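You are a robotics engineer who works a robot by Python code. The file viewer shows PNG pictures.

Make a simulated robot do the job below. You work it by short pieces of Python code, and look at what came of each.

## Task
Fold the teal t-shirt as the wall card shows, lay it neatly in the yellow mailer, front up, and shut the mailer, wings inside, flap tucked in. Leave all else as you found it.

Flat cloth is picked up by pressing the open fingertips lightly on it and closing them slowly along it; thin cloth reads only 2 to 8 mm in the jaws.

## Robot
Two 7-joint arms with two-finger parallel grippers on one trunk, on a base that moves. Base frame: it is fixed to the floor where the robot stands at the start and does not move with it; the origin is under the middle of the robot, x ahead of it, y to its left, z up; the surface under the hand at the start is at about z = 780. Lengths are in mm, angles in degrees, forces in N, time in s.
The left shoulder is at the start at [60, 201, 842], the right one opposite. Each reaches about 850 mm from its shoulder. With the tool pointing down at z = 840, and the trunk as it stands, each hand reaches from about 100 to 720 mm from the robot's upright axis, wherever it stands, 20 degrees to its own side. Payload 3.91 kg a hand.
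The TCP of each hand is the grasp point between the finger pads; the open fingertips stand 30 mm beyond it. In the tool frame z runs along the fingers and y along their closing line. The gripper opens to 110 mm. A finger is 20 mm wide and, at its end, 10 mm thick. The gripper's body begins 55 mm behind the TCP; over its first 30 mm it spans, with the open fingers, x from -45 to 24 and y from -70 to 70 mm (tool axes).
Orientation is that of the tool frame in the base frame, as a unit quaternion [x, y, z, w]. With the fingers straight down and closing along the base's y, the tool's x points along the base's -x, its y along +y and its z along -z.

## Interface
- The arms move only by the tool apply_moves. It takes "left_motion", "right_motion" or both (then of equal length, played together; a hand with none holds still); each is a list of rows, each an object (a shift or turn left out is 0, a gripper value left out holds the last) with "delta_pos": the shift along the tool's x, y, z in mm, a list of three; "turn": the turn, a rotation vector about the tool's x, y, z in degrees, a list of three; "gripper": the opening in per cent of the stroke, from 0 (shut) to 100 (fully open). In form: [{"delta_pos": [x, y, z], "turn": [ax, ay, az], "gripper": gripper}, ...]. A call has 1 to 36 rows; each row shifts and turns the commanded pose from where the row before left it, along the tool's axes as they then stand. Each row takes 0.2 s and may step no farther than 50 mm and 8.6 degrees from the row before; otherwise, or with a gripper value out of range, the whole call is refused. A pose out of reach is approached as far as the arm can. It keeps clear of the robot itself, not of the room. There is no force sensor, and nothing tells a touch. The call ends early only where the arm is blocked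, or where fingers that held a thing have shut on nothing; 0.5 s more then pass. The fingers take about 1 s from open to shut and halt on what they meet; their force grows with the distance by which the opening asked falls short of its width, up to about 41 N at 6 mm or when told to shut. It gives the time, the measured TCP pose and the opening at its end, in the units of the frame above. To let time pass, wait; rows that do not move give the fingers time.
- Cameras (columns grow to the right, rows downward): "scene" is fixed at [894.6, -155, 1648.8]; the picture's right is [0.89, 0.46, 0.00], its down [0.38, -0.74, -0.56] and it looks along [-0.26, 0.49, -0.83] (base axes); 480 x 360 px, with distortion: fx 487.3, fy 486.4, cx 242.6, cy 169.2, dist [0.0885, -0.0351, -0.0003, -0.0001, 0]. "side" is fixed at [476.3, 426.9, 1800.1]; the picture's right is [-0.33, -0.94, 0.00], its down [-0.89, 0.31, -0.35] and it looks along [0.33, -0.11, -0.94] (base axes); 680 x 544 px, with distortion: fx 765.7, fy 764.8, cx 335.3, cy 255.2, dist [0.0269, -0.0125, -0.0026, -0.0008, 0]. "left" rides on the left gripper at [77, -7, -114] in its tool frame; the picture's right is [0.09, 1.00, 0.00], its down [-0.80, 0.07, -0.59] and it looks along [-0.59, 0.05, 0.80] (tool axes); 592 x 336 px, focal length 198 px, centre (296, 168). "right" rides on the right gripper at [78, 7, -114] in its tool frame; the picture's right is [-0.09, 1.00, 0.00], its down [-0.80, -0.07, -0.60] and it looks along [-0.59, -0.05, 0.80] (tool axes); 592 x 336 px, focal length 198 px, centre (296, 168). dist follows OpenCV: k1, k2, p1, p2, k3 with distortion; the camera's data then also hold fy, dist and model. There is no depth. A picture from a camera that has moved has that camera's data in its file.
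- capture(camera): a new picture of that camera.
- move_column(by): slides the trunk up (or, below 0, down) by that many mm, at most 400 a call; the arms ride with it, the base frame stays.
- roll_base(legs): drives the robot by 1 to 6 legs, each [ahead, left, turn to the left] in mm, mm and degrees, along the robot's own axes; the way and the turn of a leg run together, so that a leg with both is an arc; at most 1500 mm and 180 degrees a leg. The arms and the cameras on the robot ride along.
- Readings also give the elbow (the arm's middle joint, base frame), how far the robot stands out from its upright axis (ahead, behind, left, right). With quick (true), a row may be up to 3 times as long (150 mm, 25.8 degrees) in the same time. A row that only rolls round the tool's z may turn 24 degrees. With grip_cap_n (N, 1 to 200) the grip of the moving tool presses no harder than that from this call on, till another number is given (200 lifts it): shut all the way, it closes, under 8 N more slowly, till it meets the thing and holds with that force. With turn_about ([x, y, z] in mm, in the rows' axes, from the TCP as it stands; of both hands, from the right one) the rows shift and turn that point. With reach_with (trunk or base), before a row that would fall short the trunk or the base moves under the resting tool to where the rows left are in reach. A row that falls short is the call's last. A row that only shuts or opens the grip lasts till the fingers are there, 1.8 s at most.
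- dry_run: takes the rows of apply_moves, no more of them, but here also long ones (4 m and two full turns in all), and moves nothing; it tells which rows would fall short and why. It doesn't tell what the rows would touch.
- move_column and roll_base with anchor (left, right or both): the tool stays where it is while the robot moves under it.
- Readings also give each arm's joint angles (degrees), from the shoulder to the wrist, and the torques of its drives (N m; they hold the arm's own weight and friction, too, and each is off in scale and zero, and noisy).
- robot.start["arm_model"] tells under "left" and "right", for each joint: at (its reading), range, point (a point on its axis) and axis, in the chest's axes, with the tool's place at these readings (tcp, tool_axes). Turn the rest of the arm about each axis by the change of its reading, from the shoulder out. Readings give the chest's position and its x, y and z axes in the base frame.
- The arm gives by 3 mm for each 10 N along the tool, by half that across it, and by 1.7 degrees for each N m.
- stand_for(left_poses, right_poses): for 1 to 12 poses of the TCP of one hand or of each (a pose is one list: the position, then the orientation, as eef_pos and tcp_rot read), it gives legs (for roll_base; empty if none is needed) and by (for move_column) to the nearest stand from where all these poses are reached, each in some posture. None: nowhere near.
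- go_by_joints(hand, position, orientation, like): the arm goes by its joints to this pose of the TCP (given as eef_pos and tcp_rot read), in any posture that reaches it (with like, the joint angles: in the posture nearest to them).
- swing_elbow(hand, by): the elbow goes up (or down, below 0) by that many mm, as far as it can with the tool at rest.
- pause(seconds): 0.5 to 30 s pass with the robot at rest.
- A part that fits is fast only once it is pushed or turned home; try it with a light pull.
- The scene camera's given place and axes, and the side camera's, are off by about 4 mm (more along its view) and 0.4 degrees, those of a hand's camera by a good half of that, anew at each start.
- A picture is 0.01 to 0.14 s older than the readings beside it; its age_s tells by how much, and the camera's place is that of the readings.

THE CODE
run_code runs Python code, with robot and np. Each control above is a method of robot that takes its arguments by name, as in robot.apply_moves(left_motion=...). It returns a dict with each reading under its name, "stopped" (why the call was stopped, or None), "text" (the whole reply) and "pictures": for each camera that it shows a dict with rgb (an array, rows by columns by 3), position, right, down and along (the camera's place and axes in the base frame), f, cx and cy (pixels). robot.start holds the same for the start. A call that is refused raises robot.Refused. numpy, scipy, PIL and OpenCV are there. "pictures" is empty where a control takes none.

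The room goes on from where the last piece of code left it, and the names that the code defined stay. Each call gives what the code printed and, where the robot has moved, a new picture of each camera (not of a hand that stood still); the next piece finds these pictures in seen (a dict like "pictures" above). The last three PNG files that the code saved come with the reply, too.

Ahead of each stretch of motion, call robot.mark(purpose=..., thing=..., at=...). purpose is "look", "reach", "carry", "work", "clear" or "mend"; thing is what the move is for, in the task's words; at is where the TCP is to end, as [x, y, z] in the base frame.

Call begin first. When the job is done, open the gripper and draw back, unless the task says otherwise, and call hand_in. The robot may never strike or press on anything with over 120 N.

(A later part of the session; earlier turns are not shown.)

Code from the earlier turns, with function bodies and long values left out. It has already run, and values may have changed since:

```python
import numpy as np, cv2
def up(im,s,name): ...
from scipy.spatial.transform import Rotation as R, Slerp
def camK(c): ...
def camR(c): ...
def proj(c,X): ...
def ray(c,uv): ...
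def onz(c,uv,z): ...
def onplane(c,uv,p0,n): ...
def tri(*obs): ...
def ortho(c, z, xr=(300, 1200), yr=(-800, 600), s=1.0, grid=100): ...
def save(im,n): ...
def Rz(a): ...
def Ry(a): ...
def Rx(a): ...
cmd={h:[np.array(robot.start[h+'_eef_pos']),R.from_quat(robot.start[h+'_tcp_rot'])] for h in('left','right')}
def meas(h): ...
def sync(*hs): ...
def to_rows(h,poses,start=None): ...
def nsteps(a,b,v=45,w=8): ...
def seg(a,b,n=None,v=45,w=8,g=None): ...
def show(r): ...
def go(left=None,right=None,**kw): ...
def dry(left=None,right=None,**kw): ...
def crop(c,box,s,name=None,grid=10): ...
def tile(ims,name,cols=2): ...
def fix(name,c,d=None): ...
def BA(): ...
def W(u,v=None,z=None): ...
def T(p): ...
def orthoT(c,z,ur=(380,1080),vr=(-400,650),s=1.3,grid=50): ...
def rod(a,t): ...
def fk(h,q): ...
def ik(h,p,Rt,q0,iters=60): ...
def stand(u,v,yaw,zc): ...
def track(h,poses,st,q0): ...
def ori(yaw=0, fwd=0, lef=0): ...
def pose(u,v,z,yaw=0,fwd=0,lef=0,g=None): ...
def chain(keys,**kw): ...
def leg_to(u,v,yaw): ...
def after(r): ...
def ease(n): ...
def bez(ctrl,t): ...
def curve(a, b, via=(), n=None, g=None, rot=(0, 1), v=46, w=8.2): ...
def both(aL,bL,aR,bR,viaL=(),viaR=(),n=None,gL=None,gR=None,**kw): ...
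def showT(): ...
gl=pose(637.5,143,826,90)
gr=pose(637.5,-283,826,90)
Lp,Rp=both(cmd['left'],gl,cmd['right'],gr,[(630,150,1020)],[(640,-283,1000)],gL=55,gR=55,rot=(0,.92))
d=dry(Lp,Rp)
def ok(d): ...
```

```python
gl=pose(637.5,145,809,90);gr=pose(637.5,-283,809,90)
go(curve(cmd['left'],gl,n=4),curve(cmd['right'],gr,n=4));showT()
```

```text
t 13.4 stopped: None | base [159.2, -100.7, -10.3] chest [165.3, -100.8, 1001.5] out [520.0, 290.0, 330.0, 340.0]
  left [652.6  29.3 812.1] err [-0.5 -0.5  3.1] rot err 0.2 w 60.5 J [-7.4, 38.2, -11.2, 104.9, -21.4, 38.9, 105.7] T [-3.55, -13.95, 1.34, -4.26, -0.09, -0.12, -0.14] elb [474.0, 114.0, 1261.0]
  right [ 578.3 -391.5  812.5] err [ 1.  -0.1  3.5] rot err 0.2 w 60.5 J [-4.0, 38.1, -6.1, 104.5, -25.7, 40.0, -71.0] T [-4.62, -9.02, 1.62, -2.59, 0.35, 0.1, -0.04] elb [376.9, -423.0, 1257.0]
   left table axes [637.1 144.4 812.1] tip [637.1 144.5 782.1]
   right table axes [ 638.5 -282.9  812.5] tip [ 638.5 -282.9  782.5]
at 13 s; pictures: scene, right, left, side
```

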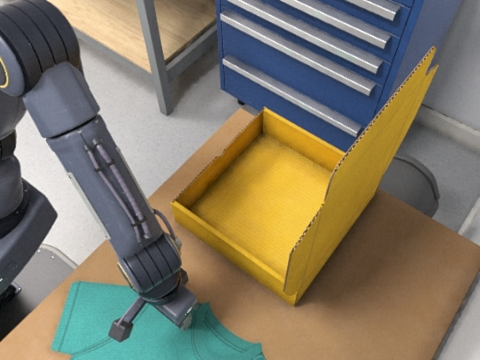

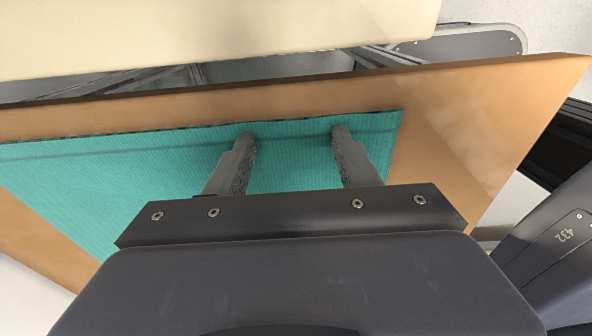

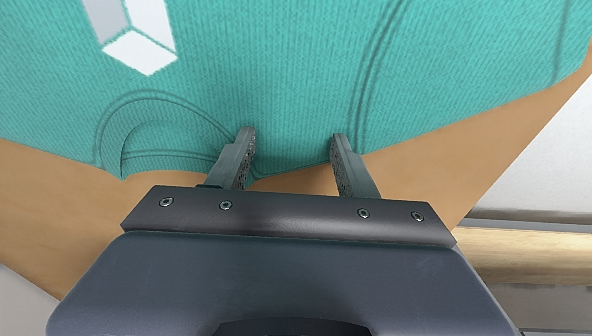

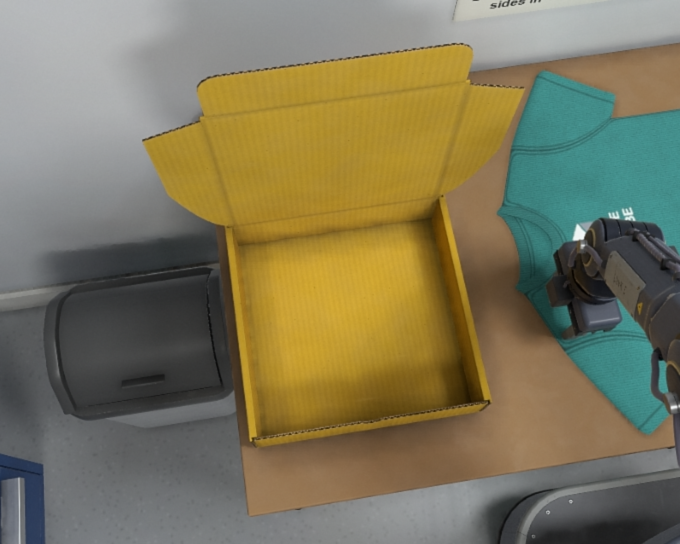

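```python
def shut(h,vals): return [(cmd[h][0],cmd[h][1],g) for g in vals]
vals=[50,45,40,35,30,25,20,14,7,0,0]
robot.mark(purpose='work',thing='teal t-shirt',at=list(cmd['left'][0]))
go(shut('left',vals),shut('right',vals));showT()
def cap(n): return robot.capture(camera=n)['pictures'][n]
tile([crop(cap('right'),(200,70,400,200),6),crop(cap('left'),(200,70,400,200),6)],'a.png',1)
```

```text
t 23.7 stopped: None | base [159.2, -100.7, -10.3] chest [165.3, -100.7, 1001.2] out [520.0, 290.0, 330.0, 340.0]
  left [652.3  29.9 812.2] err [-0.8  0.1  3.2] rot err 0.2 w 3.8 J [-7.7, 38.1, -11.4, 105.0, -21.5, 38.8, 105.8] T [-4.36, -13.94, 1.4, -3.92, -0.07, 0.04, -0.07] elb [474.0, 114.0, 1261.0]
  right [ 579.1 -390.5  812.5] err [1.8 0.9 3.5] rot err 0.2 w 7.0 J [-4.2, 38.1, -6.2, 104.4, -25.8, 40.0, -70.6] T [-4.28, -9.31, 1.48, -2.23, 0.23, 0.01, 0.0] elb [378.0, -422.0, 1256.0]
   left table axes [636.7 144.9 812.2] tip [636.7 145.  782.2]
   right table axes [ 639.1 -281.8  812.5] tip [ 639.2 -281.8  782.5]
at 24 s; pictures: scene, right, left, side, a.png
```

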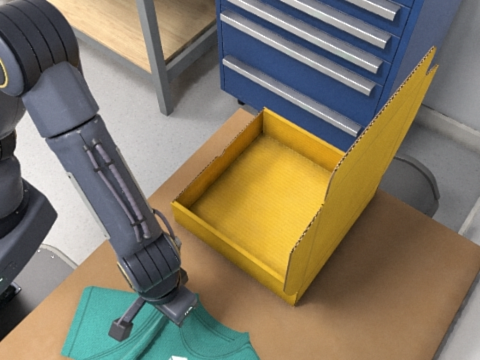

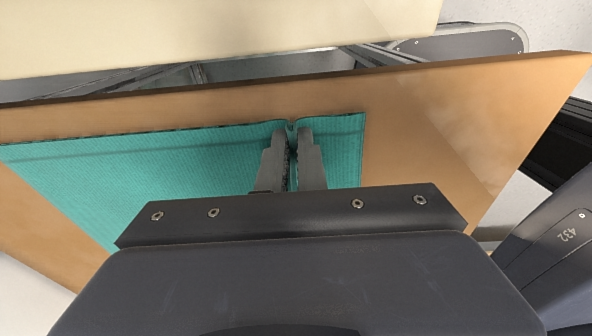

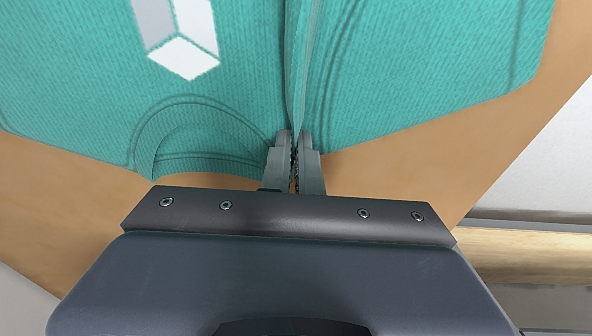

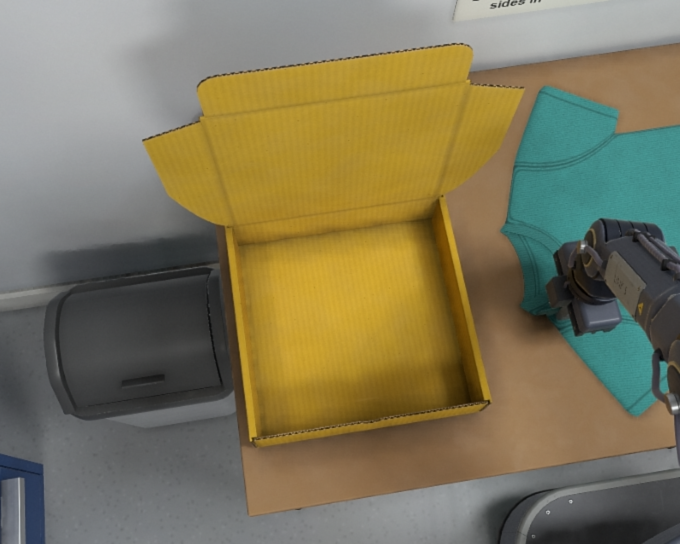

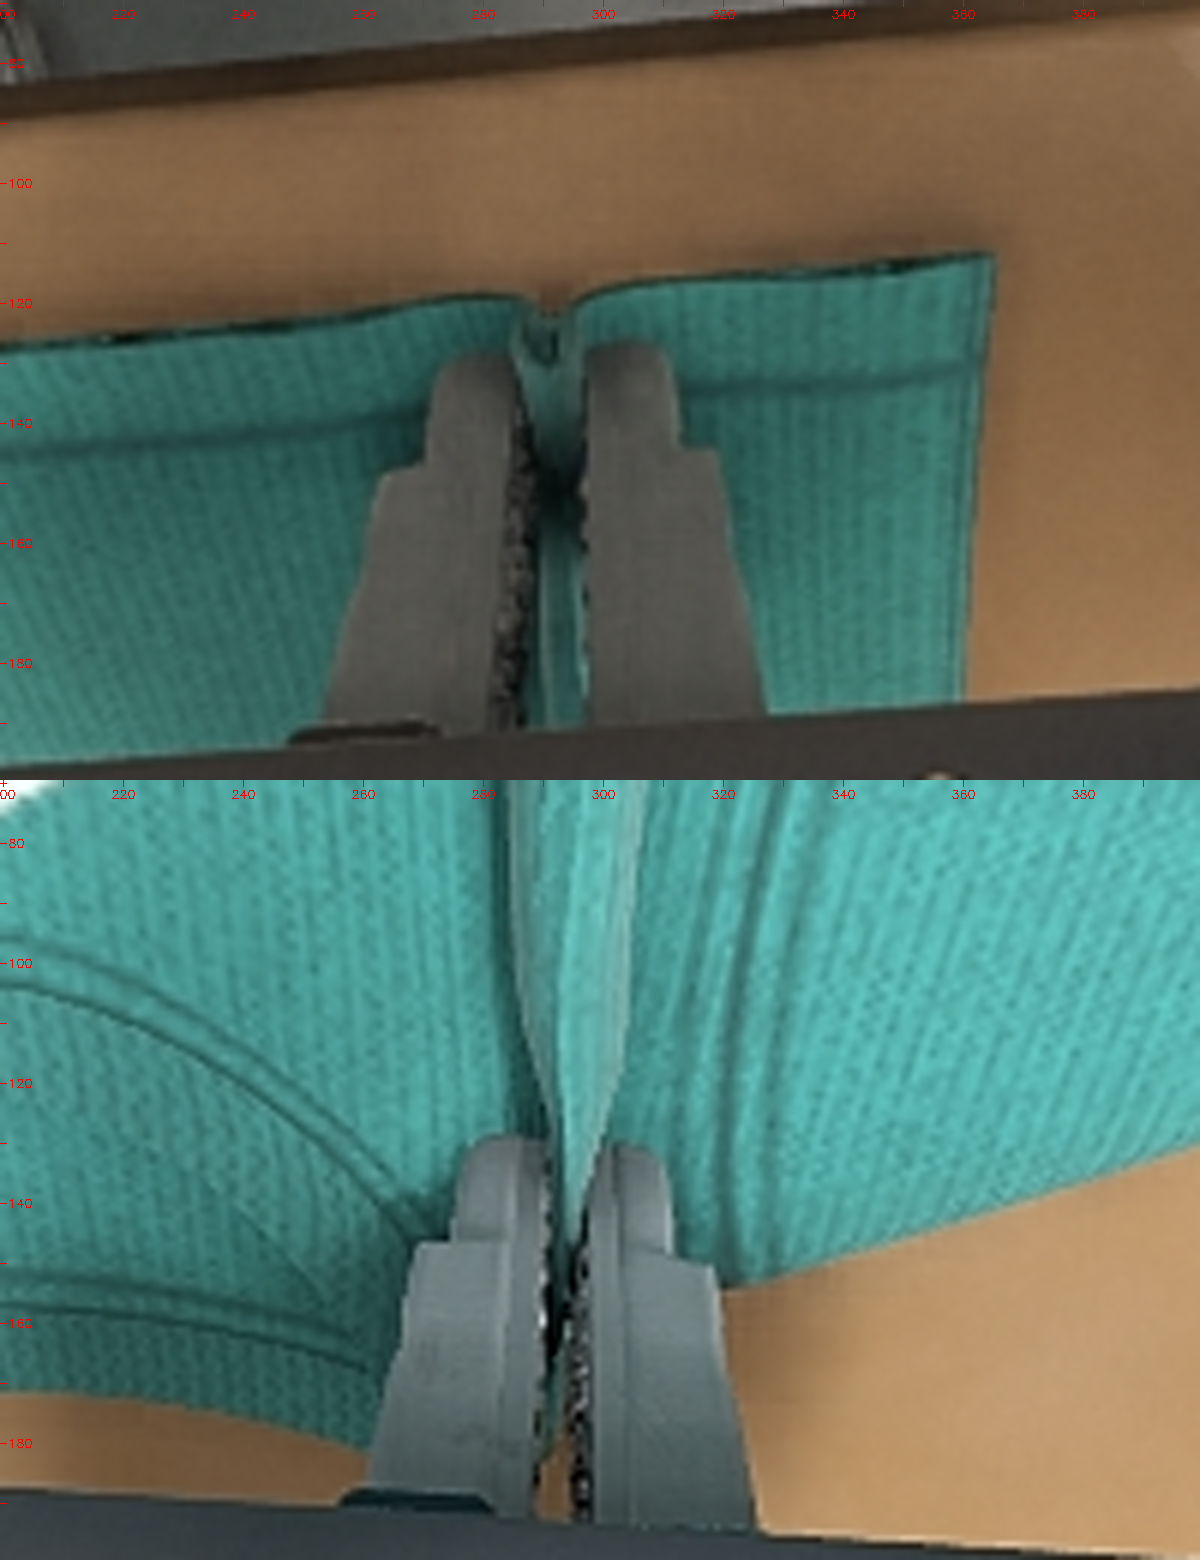

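```python
vL,vR=145,-283
Lp,Rp=both(cmd['left'],pose(560,vL,990,90,6),cmd['right'],pose(560,vR,990,90,6),[(632,vL,900)],[(632,vR,900)],n=10)
if ok(dry(Lp,Rp)):
    robot.mark(purpose='work',thing='teal t-shirt: turn face down',at=list(W(800,vL,815)))
    go(Lp,Rp);showT()
```

```text
every row is in reach
t 26.2 stopped: None | base [159.2, -100.7, -10.3] chest [164.9, -100.7, 1001.2] out [430.0, 290.0, 380.0, 380.0]
  left [575.5  43.1 990.5] err [-1.3 -0.4  0.5] rot err 0.3 w 3.8 J [-17.8, 4.9, -7.8, 114.0, -23.6, 60.7, 110.8] T [-2.53, -7.05, 3.1, -7.4, -0.09, -0.3, -0.12] elb [305.0, 187.0, 1321.0]
  right [ 501.9 -378.   989.9] err [ 0.9 -0.3 -0.1] rot err 0.3 w 4.0 J [-11.7, 5.4, -1.5, 113.5, -23.4, 60.6, -69.3] T [-2.9, -5.86, 2.72, -6.21, 0.18, 0.0, -0.06] elb [198.0, -422.0, 1320.0]
   left table axes [558.8 144.3 990.5] tip [561.9 144.5 960.7]
   right table axes [ 560.9 -283.1  989.9] tip [ 564.  -283.   960.1]
at 26 s; pictures: scene, right, left, side
```

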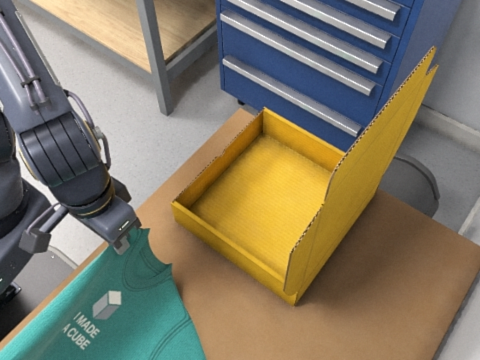

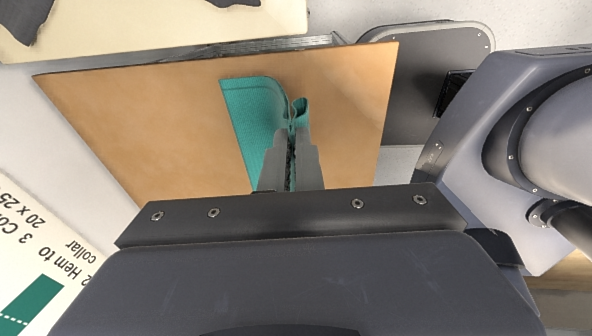

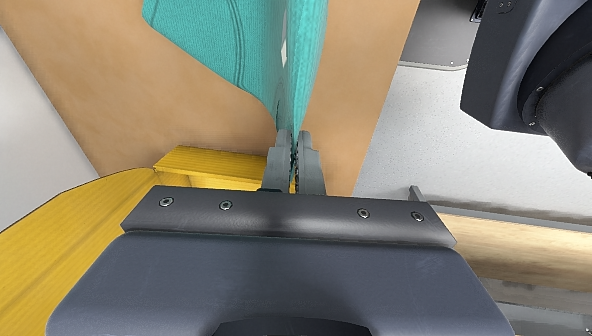

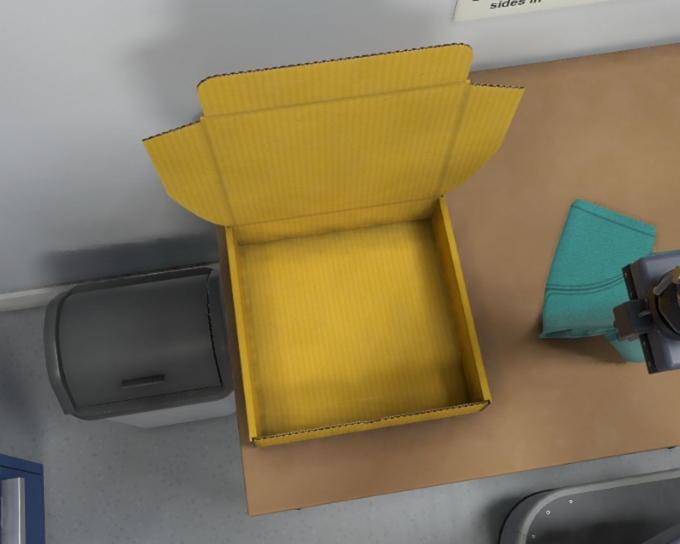

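```python
Lp,Rp=both(cmd['left'],pose(412,vL,1190,90,10),cmd['right'],pose(412,vR,1190,90,10),[(480,vL,1150)],[(480,vR,1150)],n=12)
if ok(dry(Lp,Rp)):
    go(Lp,Rp);showT()
```

```text
every row is in reach
t 30.3 stopped: None | base [159.2, -100.7, -10.3] chest [163.9, -100.5, 1001.2] out [290.0, 290.0, 440.0, 430.0]
  left [ 430.2   68.7 1190.7] err [-1.  -1.   0.7] rot err 0.3 w 3.8 J [-25.6, -21.9, 9.8, 100.8, -19.2, 103.2, 119.1] T [0.36, 1.13, 2.45, -7.44, -0.17, -0.52, -0.03] elb [176.0, 263.0, 1278.0]
  right [ 354.8 -352.1 1189.9] err [-0.6 -0.6 -0.1] rot err 0.3 w 4.0 J [-22.9, -22.1, 11.0, 100.9, -18.2, 102.4, -62.7] T [-0.8, 1.15, 2.12, -6.26, 0.01, -0.17, -0.08] elb [44.0, -440.0, 1279.0]
   left table axes [ 411.2  143.8 1190.7] tip [ 416.4  143.9 1161.1]
   right table axes [ 411.5 -283.7 1189.9] tip [ 416.8 -283.6 1160.4]
at 30 s; pictures: scene, right, left, side
```

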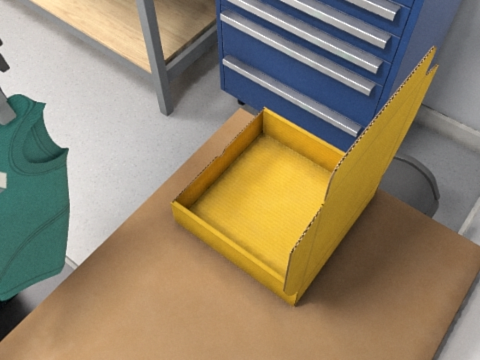

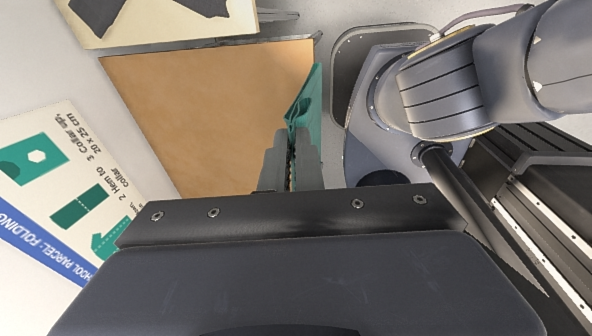

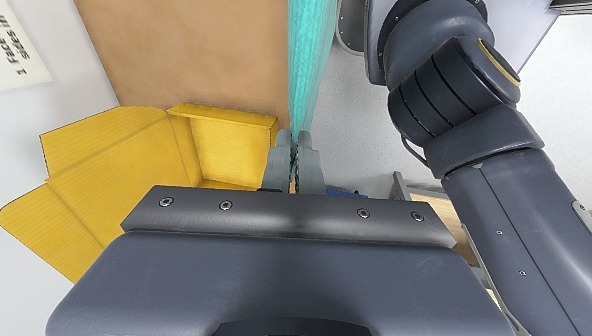

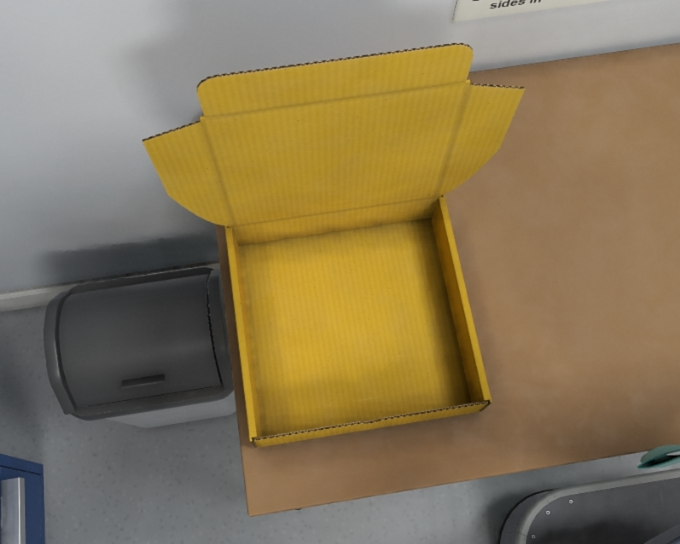

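```python
S4=dict(seen)
tile([crop(seen['scene'],(0,60,120,330),4),crop(seen['right'],(250,40,360,200),7)],'a.png')
```

```text
at 30 s; pictures: a.png
```

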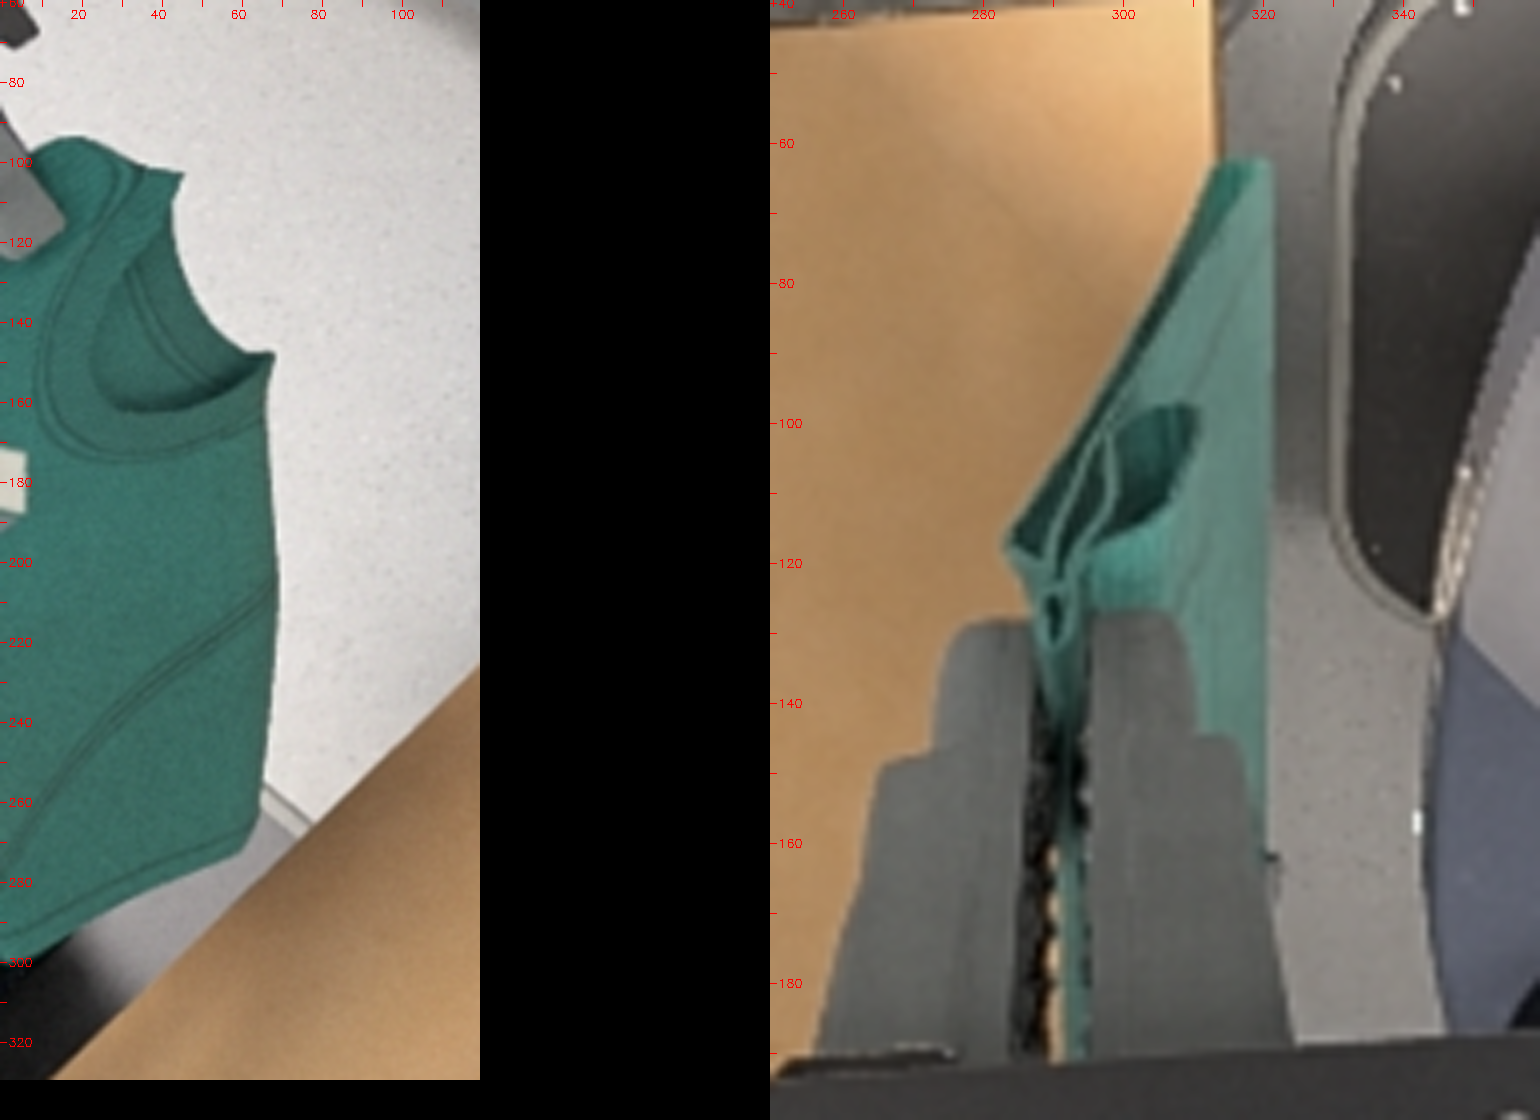

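```python
def spline(keys,n,g=None,eased=True):
    # smooth path through poses, even in arc length (turns weighted in)
    from scipy.interpolate import PchipInterpolator as PI
    p=np.array([k[0] for k in keys],float);r0=keys[0][1]
    d=[np.hypot(np.linalg.norm(np.array(b[0])-a[0]),5.5*np.degrees((a[1].inv()*b[1]).magnitude())*.6)+1e-3 for a,b in zip(keys[:-1],keys[1:])]
    s=np.r_[0,np.cumsum(d)];s/=s[-1]
    t=np.clip(ease(n) if eased else np.arange(1,n+1)/n,0,1)
    P_=PI(s,p)(t);Q=Slerp(s,R.concatenate([k[1] for k in keys]))(t)
    return [(P_[i],Q[i],g) for i in range(n)]
def maxstep(h,ps):
    q=[cmd[h]]+list(ps);return round(max(np.linalg.norm(np.array(b[0])-a[0]) for a,b in zip(q[:-1],q[1:])),1),round(max(np.degrees((a[1].inv()*b[1]).magnitude()) for a,b in zip(q[:-1],q[1:])),1)
def lay(v0,v1):
    return [pose(408,v0,1090,90,9),pose(425,v0,1040,90,8),pose(500,v0-2,1000,90,6),pose(620,(v0+v1)/2,930,90,3),pose(730,v1,858,90,0),pose(797,v1,822,90,0)]
Lp=spline([cmd['left']]+lay(145,138),28);Rp=spline([cmd['right']]+lay(-283,-290),28)
print(maxstep('left',Lp))
if ok(dry(Lp,Rp)):
    go(Lp,Rp);showT()
```

```text
(np.float64(27.7), np.float64(0.6))
every row is in reach
t 37.8 stopped: None | base [159.2, -100.7, -10.3] chest [166.7, -101.0, 1001.0] out [680.0, 290.0, 300.0, 320.0]
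  left [808.4  -5.4 822.4] err [-0.4 -0.1  0.4] rot err 0.2 w 3.8 J [-4.9, 57.2, -9.2, 63.1, -14.4, 60.5, 97.3] T [-7.29, -23.19, 2.25, -6.93, -0.04, -0.16, -0.1] elb [545.0, 75.0, 1182.0]
  right [ 734.  -425.8  822.4] err [1.  0.8 0.4] rot err 0.4 w 4.2 J [-1.9, 57.0, -5.0, 62.4, -18.3, 61.2, -81.9] T [-7.05, -17.38, 1.92, -5.53, 0.09, 0.06, -0.04] elb [456.0, -413.0, 1178.0]
   left table axes [796.6 137.8 822.4] tip [796.7 137.9 792.4]
   right table axes [ 797.8 -289.1  822.4] tip [ 798.  -289.2  792.4]
at 38 s; pictures: scene, right, left, side
```

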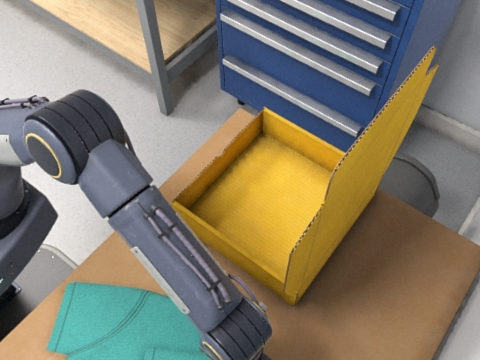

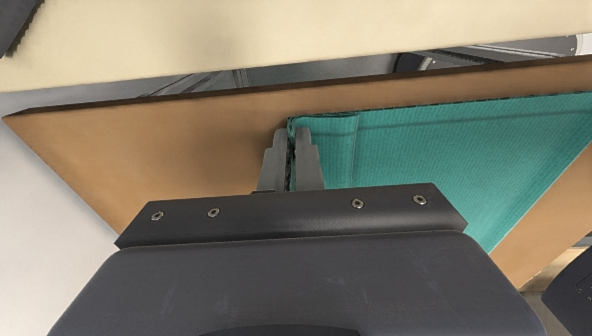

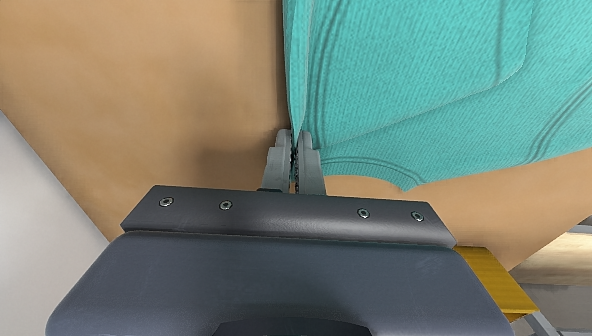

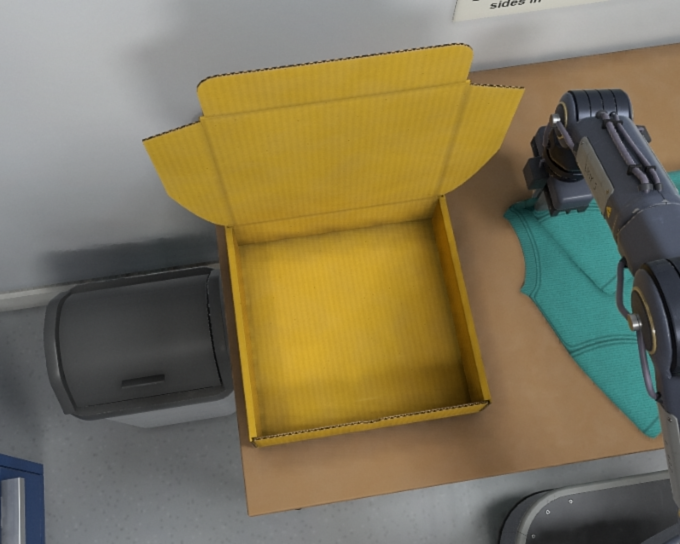

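```python
robot.mark(purpose='clear',thing='teal t-shirt',at=list(W(700,130,980)))
def rel(v): return [pose(800,v,822,90,g=20),pose(805,v,823,90,g=35),pose(810,v,826,90,g=50),pose(812,v,832,90,g=50),pose(812,v,850,90,g=50)]
Lp=rel(138);Rp=rel(-290)
Lp+=curve(Lp[-1],pose(690,110,1010,90),[(805,138,950)],n=8,g=42);Rp+=curve(Rp[-1],pose(690,-290,1010,90),[(805,-290,950)],n=8,g=42)
print(maxstep('left',Lp))
go(Lp,Rp);showT()
def views(z=784,ur=(400,900),vr=(-350,300),s=1.2,cams=('side','left','right'),src=None,name='o.png',cols=2):
    tile([orthoT(fix(k,(src or {}).get(k) or cap(k)),z,ur,vr,s) for k in cams],name,cols)
views(cams=('side','left','right','scene'))
```

```text
(np.float64(33.5), np.float64(0.0))
t 40.9 stopped: None | base [159.2, -100.7, -10.3] chest [165.8, -100.9, 1000.7] out [570.0, 290.0, 320.0, 340.0]
  left [ 697.5  -14.2 1010.5] err [-1.1 -0.3  0.5] rot err 0.2 w 46.5 J [-17.5, 28.8, -8.4, 80.4, -16.5, 75.2, 105.1] T [-4.82, -15.03, 3.03, -7.83, 0.13, -0.01, -0.16] elb [422.0, 114.0, 1296.0]
  right [ 628.2 -407.5 1010.4] err [0.5 0.1 0.4] rot err 0.3 w 46.5 J [-11.1, 27.3, -5.6, 79.9, -18.2, 75.6, -79.0] T [-4.82, -11.52, 2.8, -6.53, 0.33, 0.09, -0.08] elb [323.0, -410.0, 1293.0]
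   left table axes [ 689.   109.5 1010.5] tip [689.1 109.6 980.5]
   right table axes [ 690.4 -289.8 1010.4] tip [ 690.5 -289.9  980.4]
at 41 s; pictures: scene, right, left, side, o.png
```

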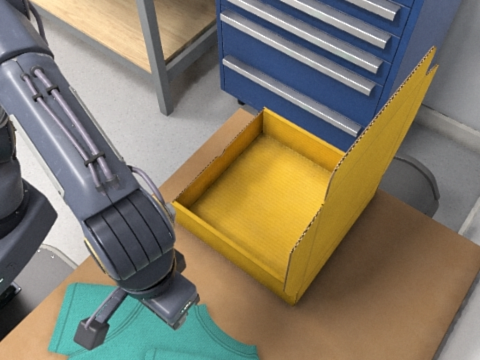

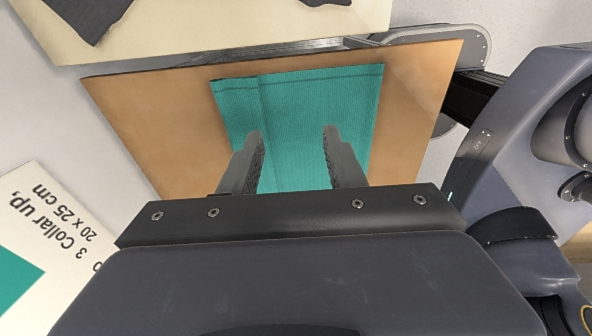

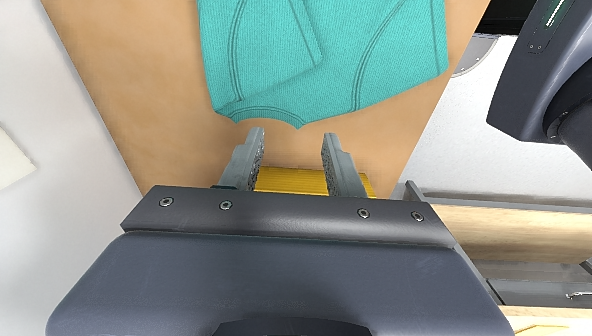

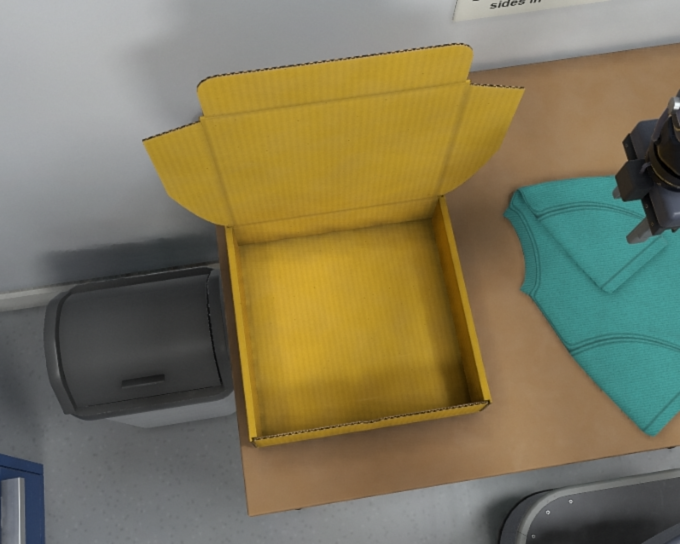

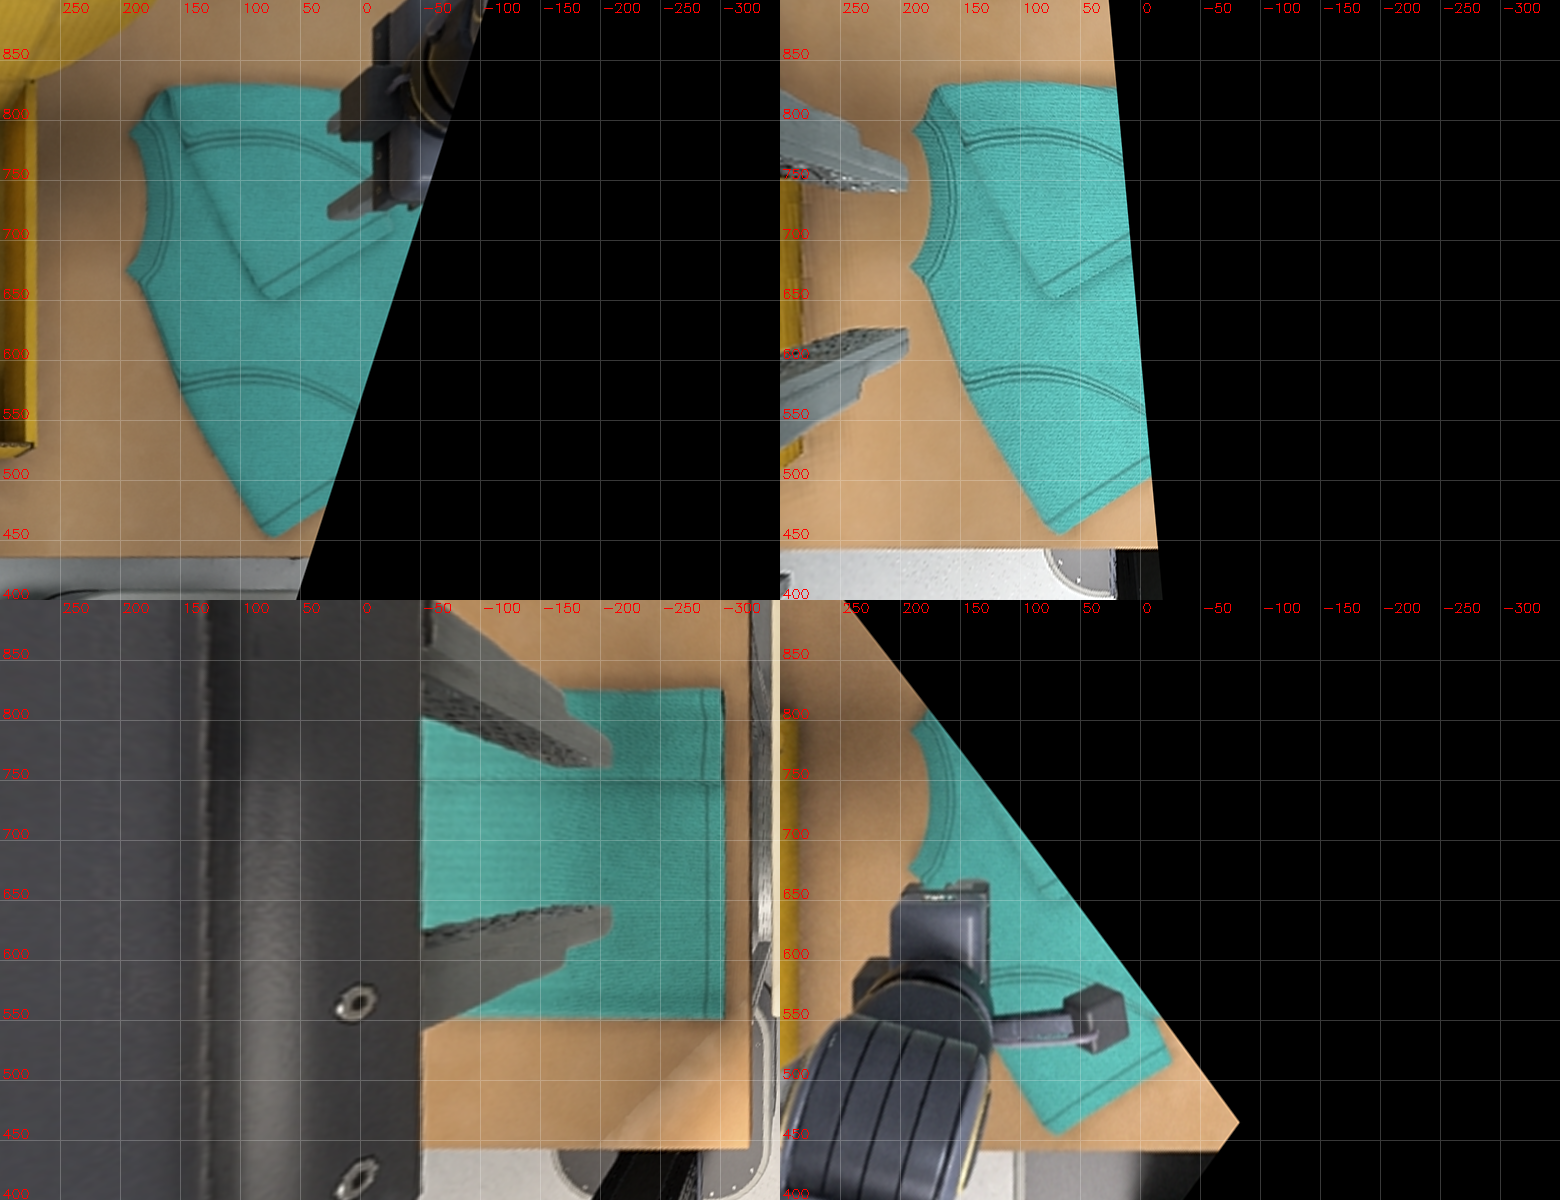

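```python
S5=dict(seen)
gl=pose(483,62,826,90);gr=pose(577,-285,826,90)
Lp,Rp=both(cmd['left'],gl,cmd['right'],gr,[(490,62,960)],[(580,-285,950)],gL=36,gR=36,n=10)
if ok(dry(Lp,Rp)):
    robot.mark(purpose='reach',thing='teal t-shirt: near side',at=list(W(483,62,810)))
    go(Lp,Rp);showT()
    tile([orthoT(fix('left',cap('left')),783,(420,600),(-20,160),4,25),orthoT(fix('right',cap('right')),783,(520,700),(-340,-160),4,25)],'o.png')
    crop(cap('right'),(20,90,220,190),7,'a.png')
```

```text
every row is in reach
t 43.3 stopped: None | base [159.2, -100.7, -10.3] chest [165.4, -101.0, 1000.8] out [460.0, 290.0, 300.0, 340.0]
  left [485.  -24.6 826.2] err [-1.3 -0.1  0.2] rot err 0.3 w 39.5 J [-28.6, 27.7, -12.6, 134.4, -30.1, 27.9, 135.2] T [-3.85, -9.86, 1.65, -3.86, 0.02, -0.24, -0.07] elb [400.0, 94.0, 1308.0]
  right [ 518.  -382.1  826.4] err [0.6 0.6 0.4] rot err 0.2 w 39.5 J [-7.8, 29.8, -9.6, 117.3, -27.0, 36.1, -68.2] T [-4.76, -10.42, 2.09, -3.3, 0.22, 0.05, 0.01] elb [336.0, -417.0, 1284.0]
   left table axes [481.7  61.7 826.2] tip [481.6  61.8 796.2]
   right table axes [ 577.5 -284.3  826.4] tip [ 577.5 -284.4  796.4]
at 43 s; pictures: scene, right, left, side, o.png, a.png
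```

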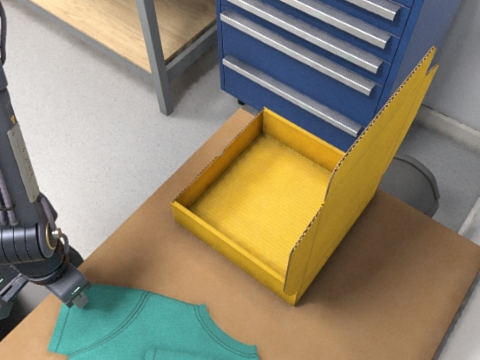

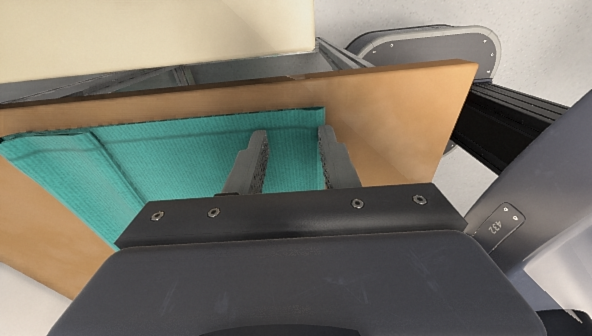

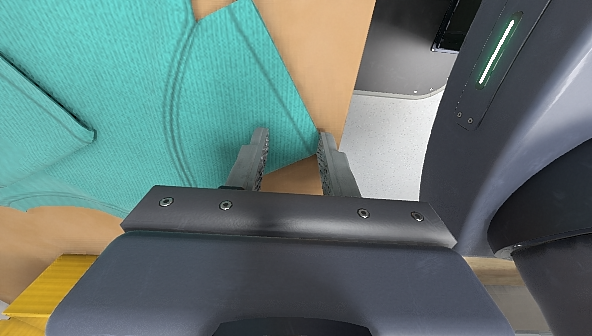

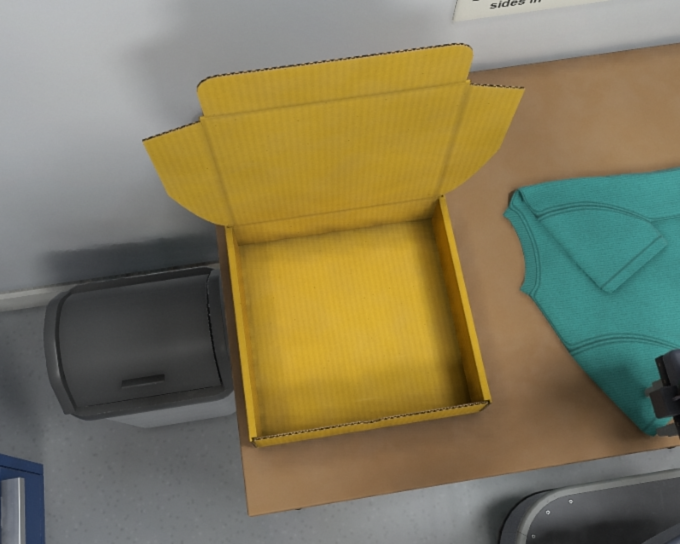

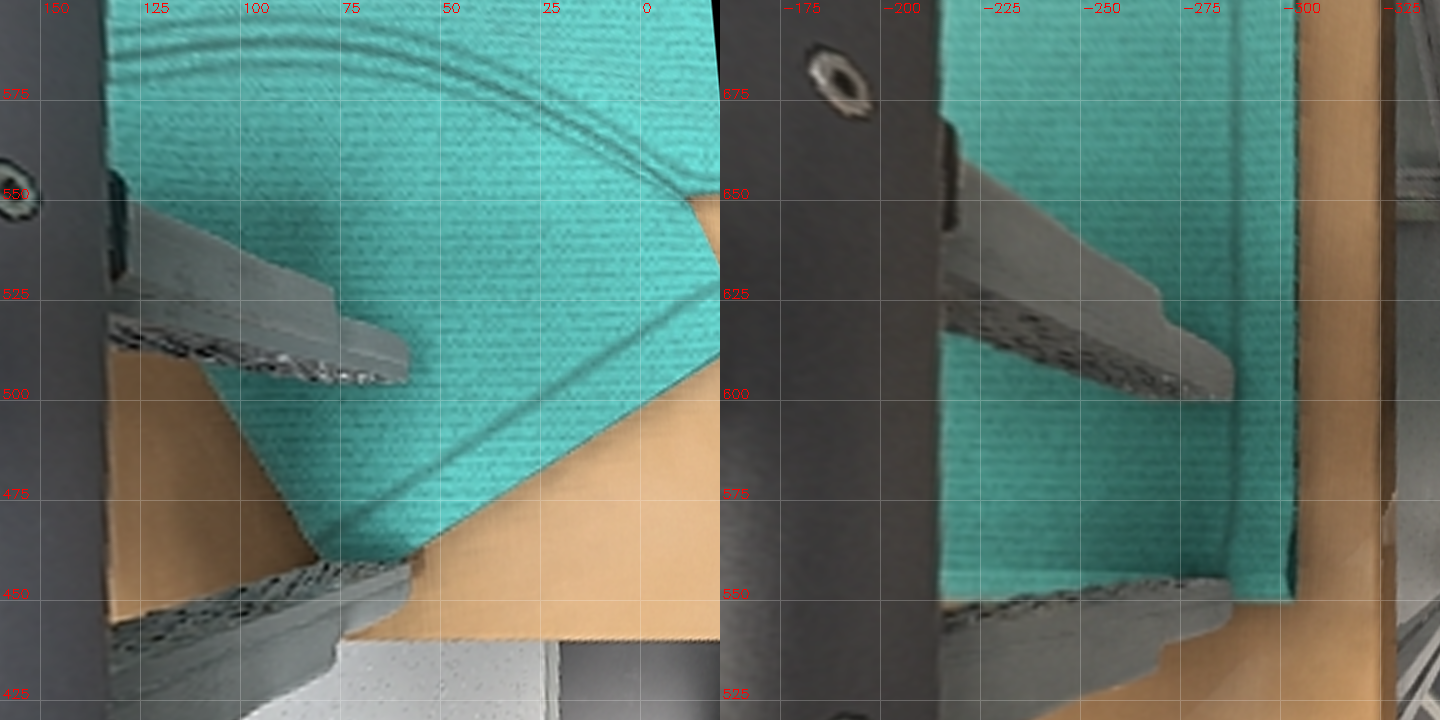

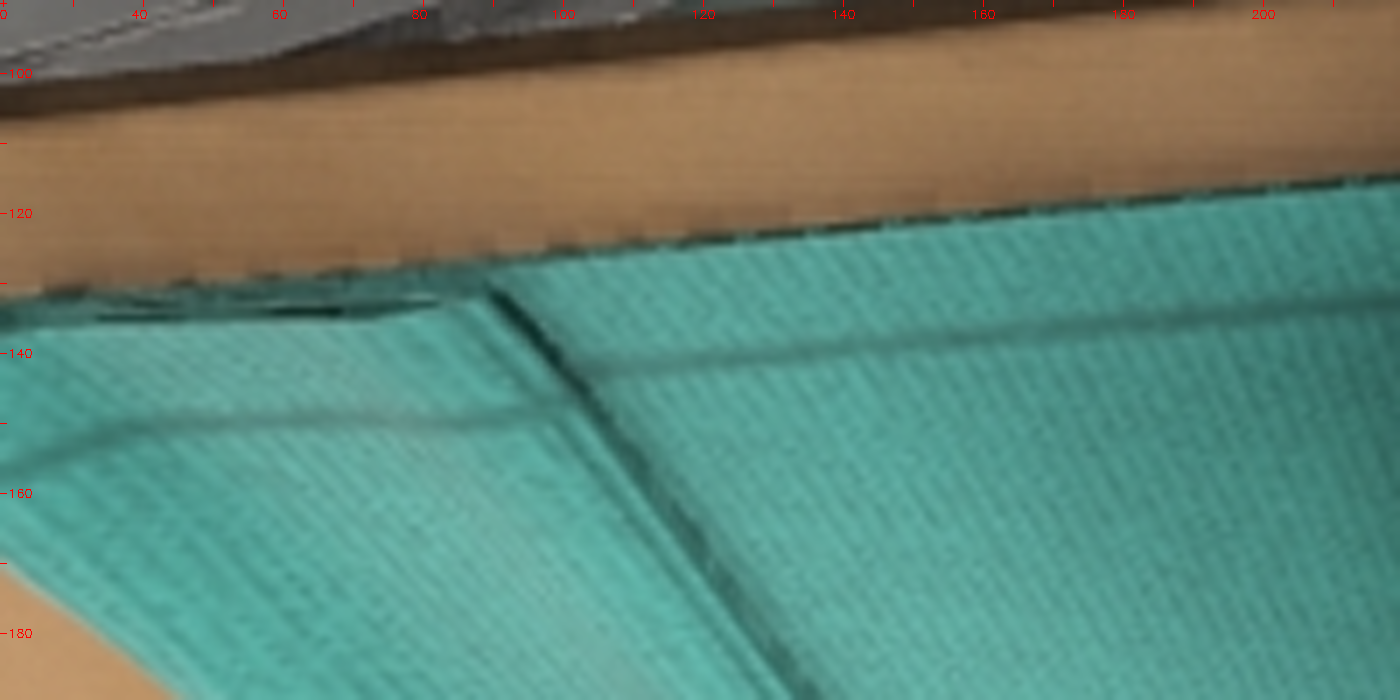

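```python
def pinch(p0,r,shift,g0,step=4.0):
    # close from g0 % while the TCP shifts (table axes) in step with the jaws
    gs=list(np.arange(g0-step,11.9,-step))+[6,0,0,0]
    o=[];prev=g0
    for g in gs:
        f=np.clip((g0-prev)/(g0-4),0,1);o.append((W(np.array(p0,float)+f*np.array(shift,float)+[0,0,-.01*len(o)]),r,g));prev=g
    return o
aL=(485,67,809.5);aR=(578,-285,809.5)
Lp=curve(cmd['left'],pose(*aL,90),n=4);Rp=curve(cmd['right'],pose(*aR,90),n=4)
go(Lp,Rp);showT()
robot.mark(purpose='work',thing='teal t-shirt: near side in',at=list(W(760,67,824)))
go(pinch(aL,ori(90),(17,0,0),36),pinch(aR,ori(90),(17,0,0),36));showT()
tile([crop(cap('right'),(200,70,400,200),6),crop(cap('left'),(200,70,400,200),6)],'a.png',1)
```

```text
t 44.3 stopped: None | base [159.2, -100.7, -10.3] chest [164.6, -100.9, 1001.2] out [460.0, 290.0, 300.0, 340.0]
  left [488.2 -20.8 812.3] err [-1.  -0.9  2.8] rot err 0.2 w 39.5 J [-27.6, 30.6, -13.9, 134.4, -31.3, 24.4, 134.9] T [-1.96, -9.07, 1.02, -2.0, -0.04, 0.11, -0.17] elb [413.0, 84.0, 1302.0]
  right [ 518.9 -382.4  812.3] err [0.5 0.5 2.8] rot err 0.2 w 39.2 J [-7.3, 32.2, -10.1, 117.2, -27.6, 33.5, -67.7] T [-3.33, -7.79, 1.11, -3.36, 0.01, -0.27, -0.05] elb [348.9, -417.0, 1278.0]
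   left table axes [484.2  66.  812.3] tip [484.2  66.1 782.3]
   right table axes [ 578.4 -284.5  812.3] tip [ 578.5 -284.5  782.3]
t 47.9 stopped: None | base [159.2, -100.7, -10.3] chest [164.5, -100.7, 1000.8] out [470.0, 290.0, 300.0, 340.0]
  left [504.5 -22.9 812.3] err [-1.4  0.1  2.9] rot err 0.3 w 4.5 J [-25.8, 31.5, -13.1, 131.3, -30.4, 26.1, 132.6] T [-3.28, -8.68, 1.23, -3.7, -0.19, -0.77, -0.06] elb [420.0, 85.0, 1298.0]
  right [ 535.1 -385.2  812.3] err [-0.   0.7  2.9] rot err 0.2 w 4.5 J [-6.3, 33.7, -9.1, 113.8, -26.7, 35.2, -68.9] T [-3.86, -8.41, 1.57, -3.65, 0.1, -0.34, -0.09] elb [356.0, -418.0, 1272.0]
   left table axes [500.6  66.8 812.3] tip [500.6  67.  782.3]
   right table axes [ 594.9 -284.4  812.3] tip [ 594.9 -284.3  782.3]
at 48 s; pictures: scene, right, left, side, a.png
```

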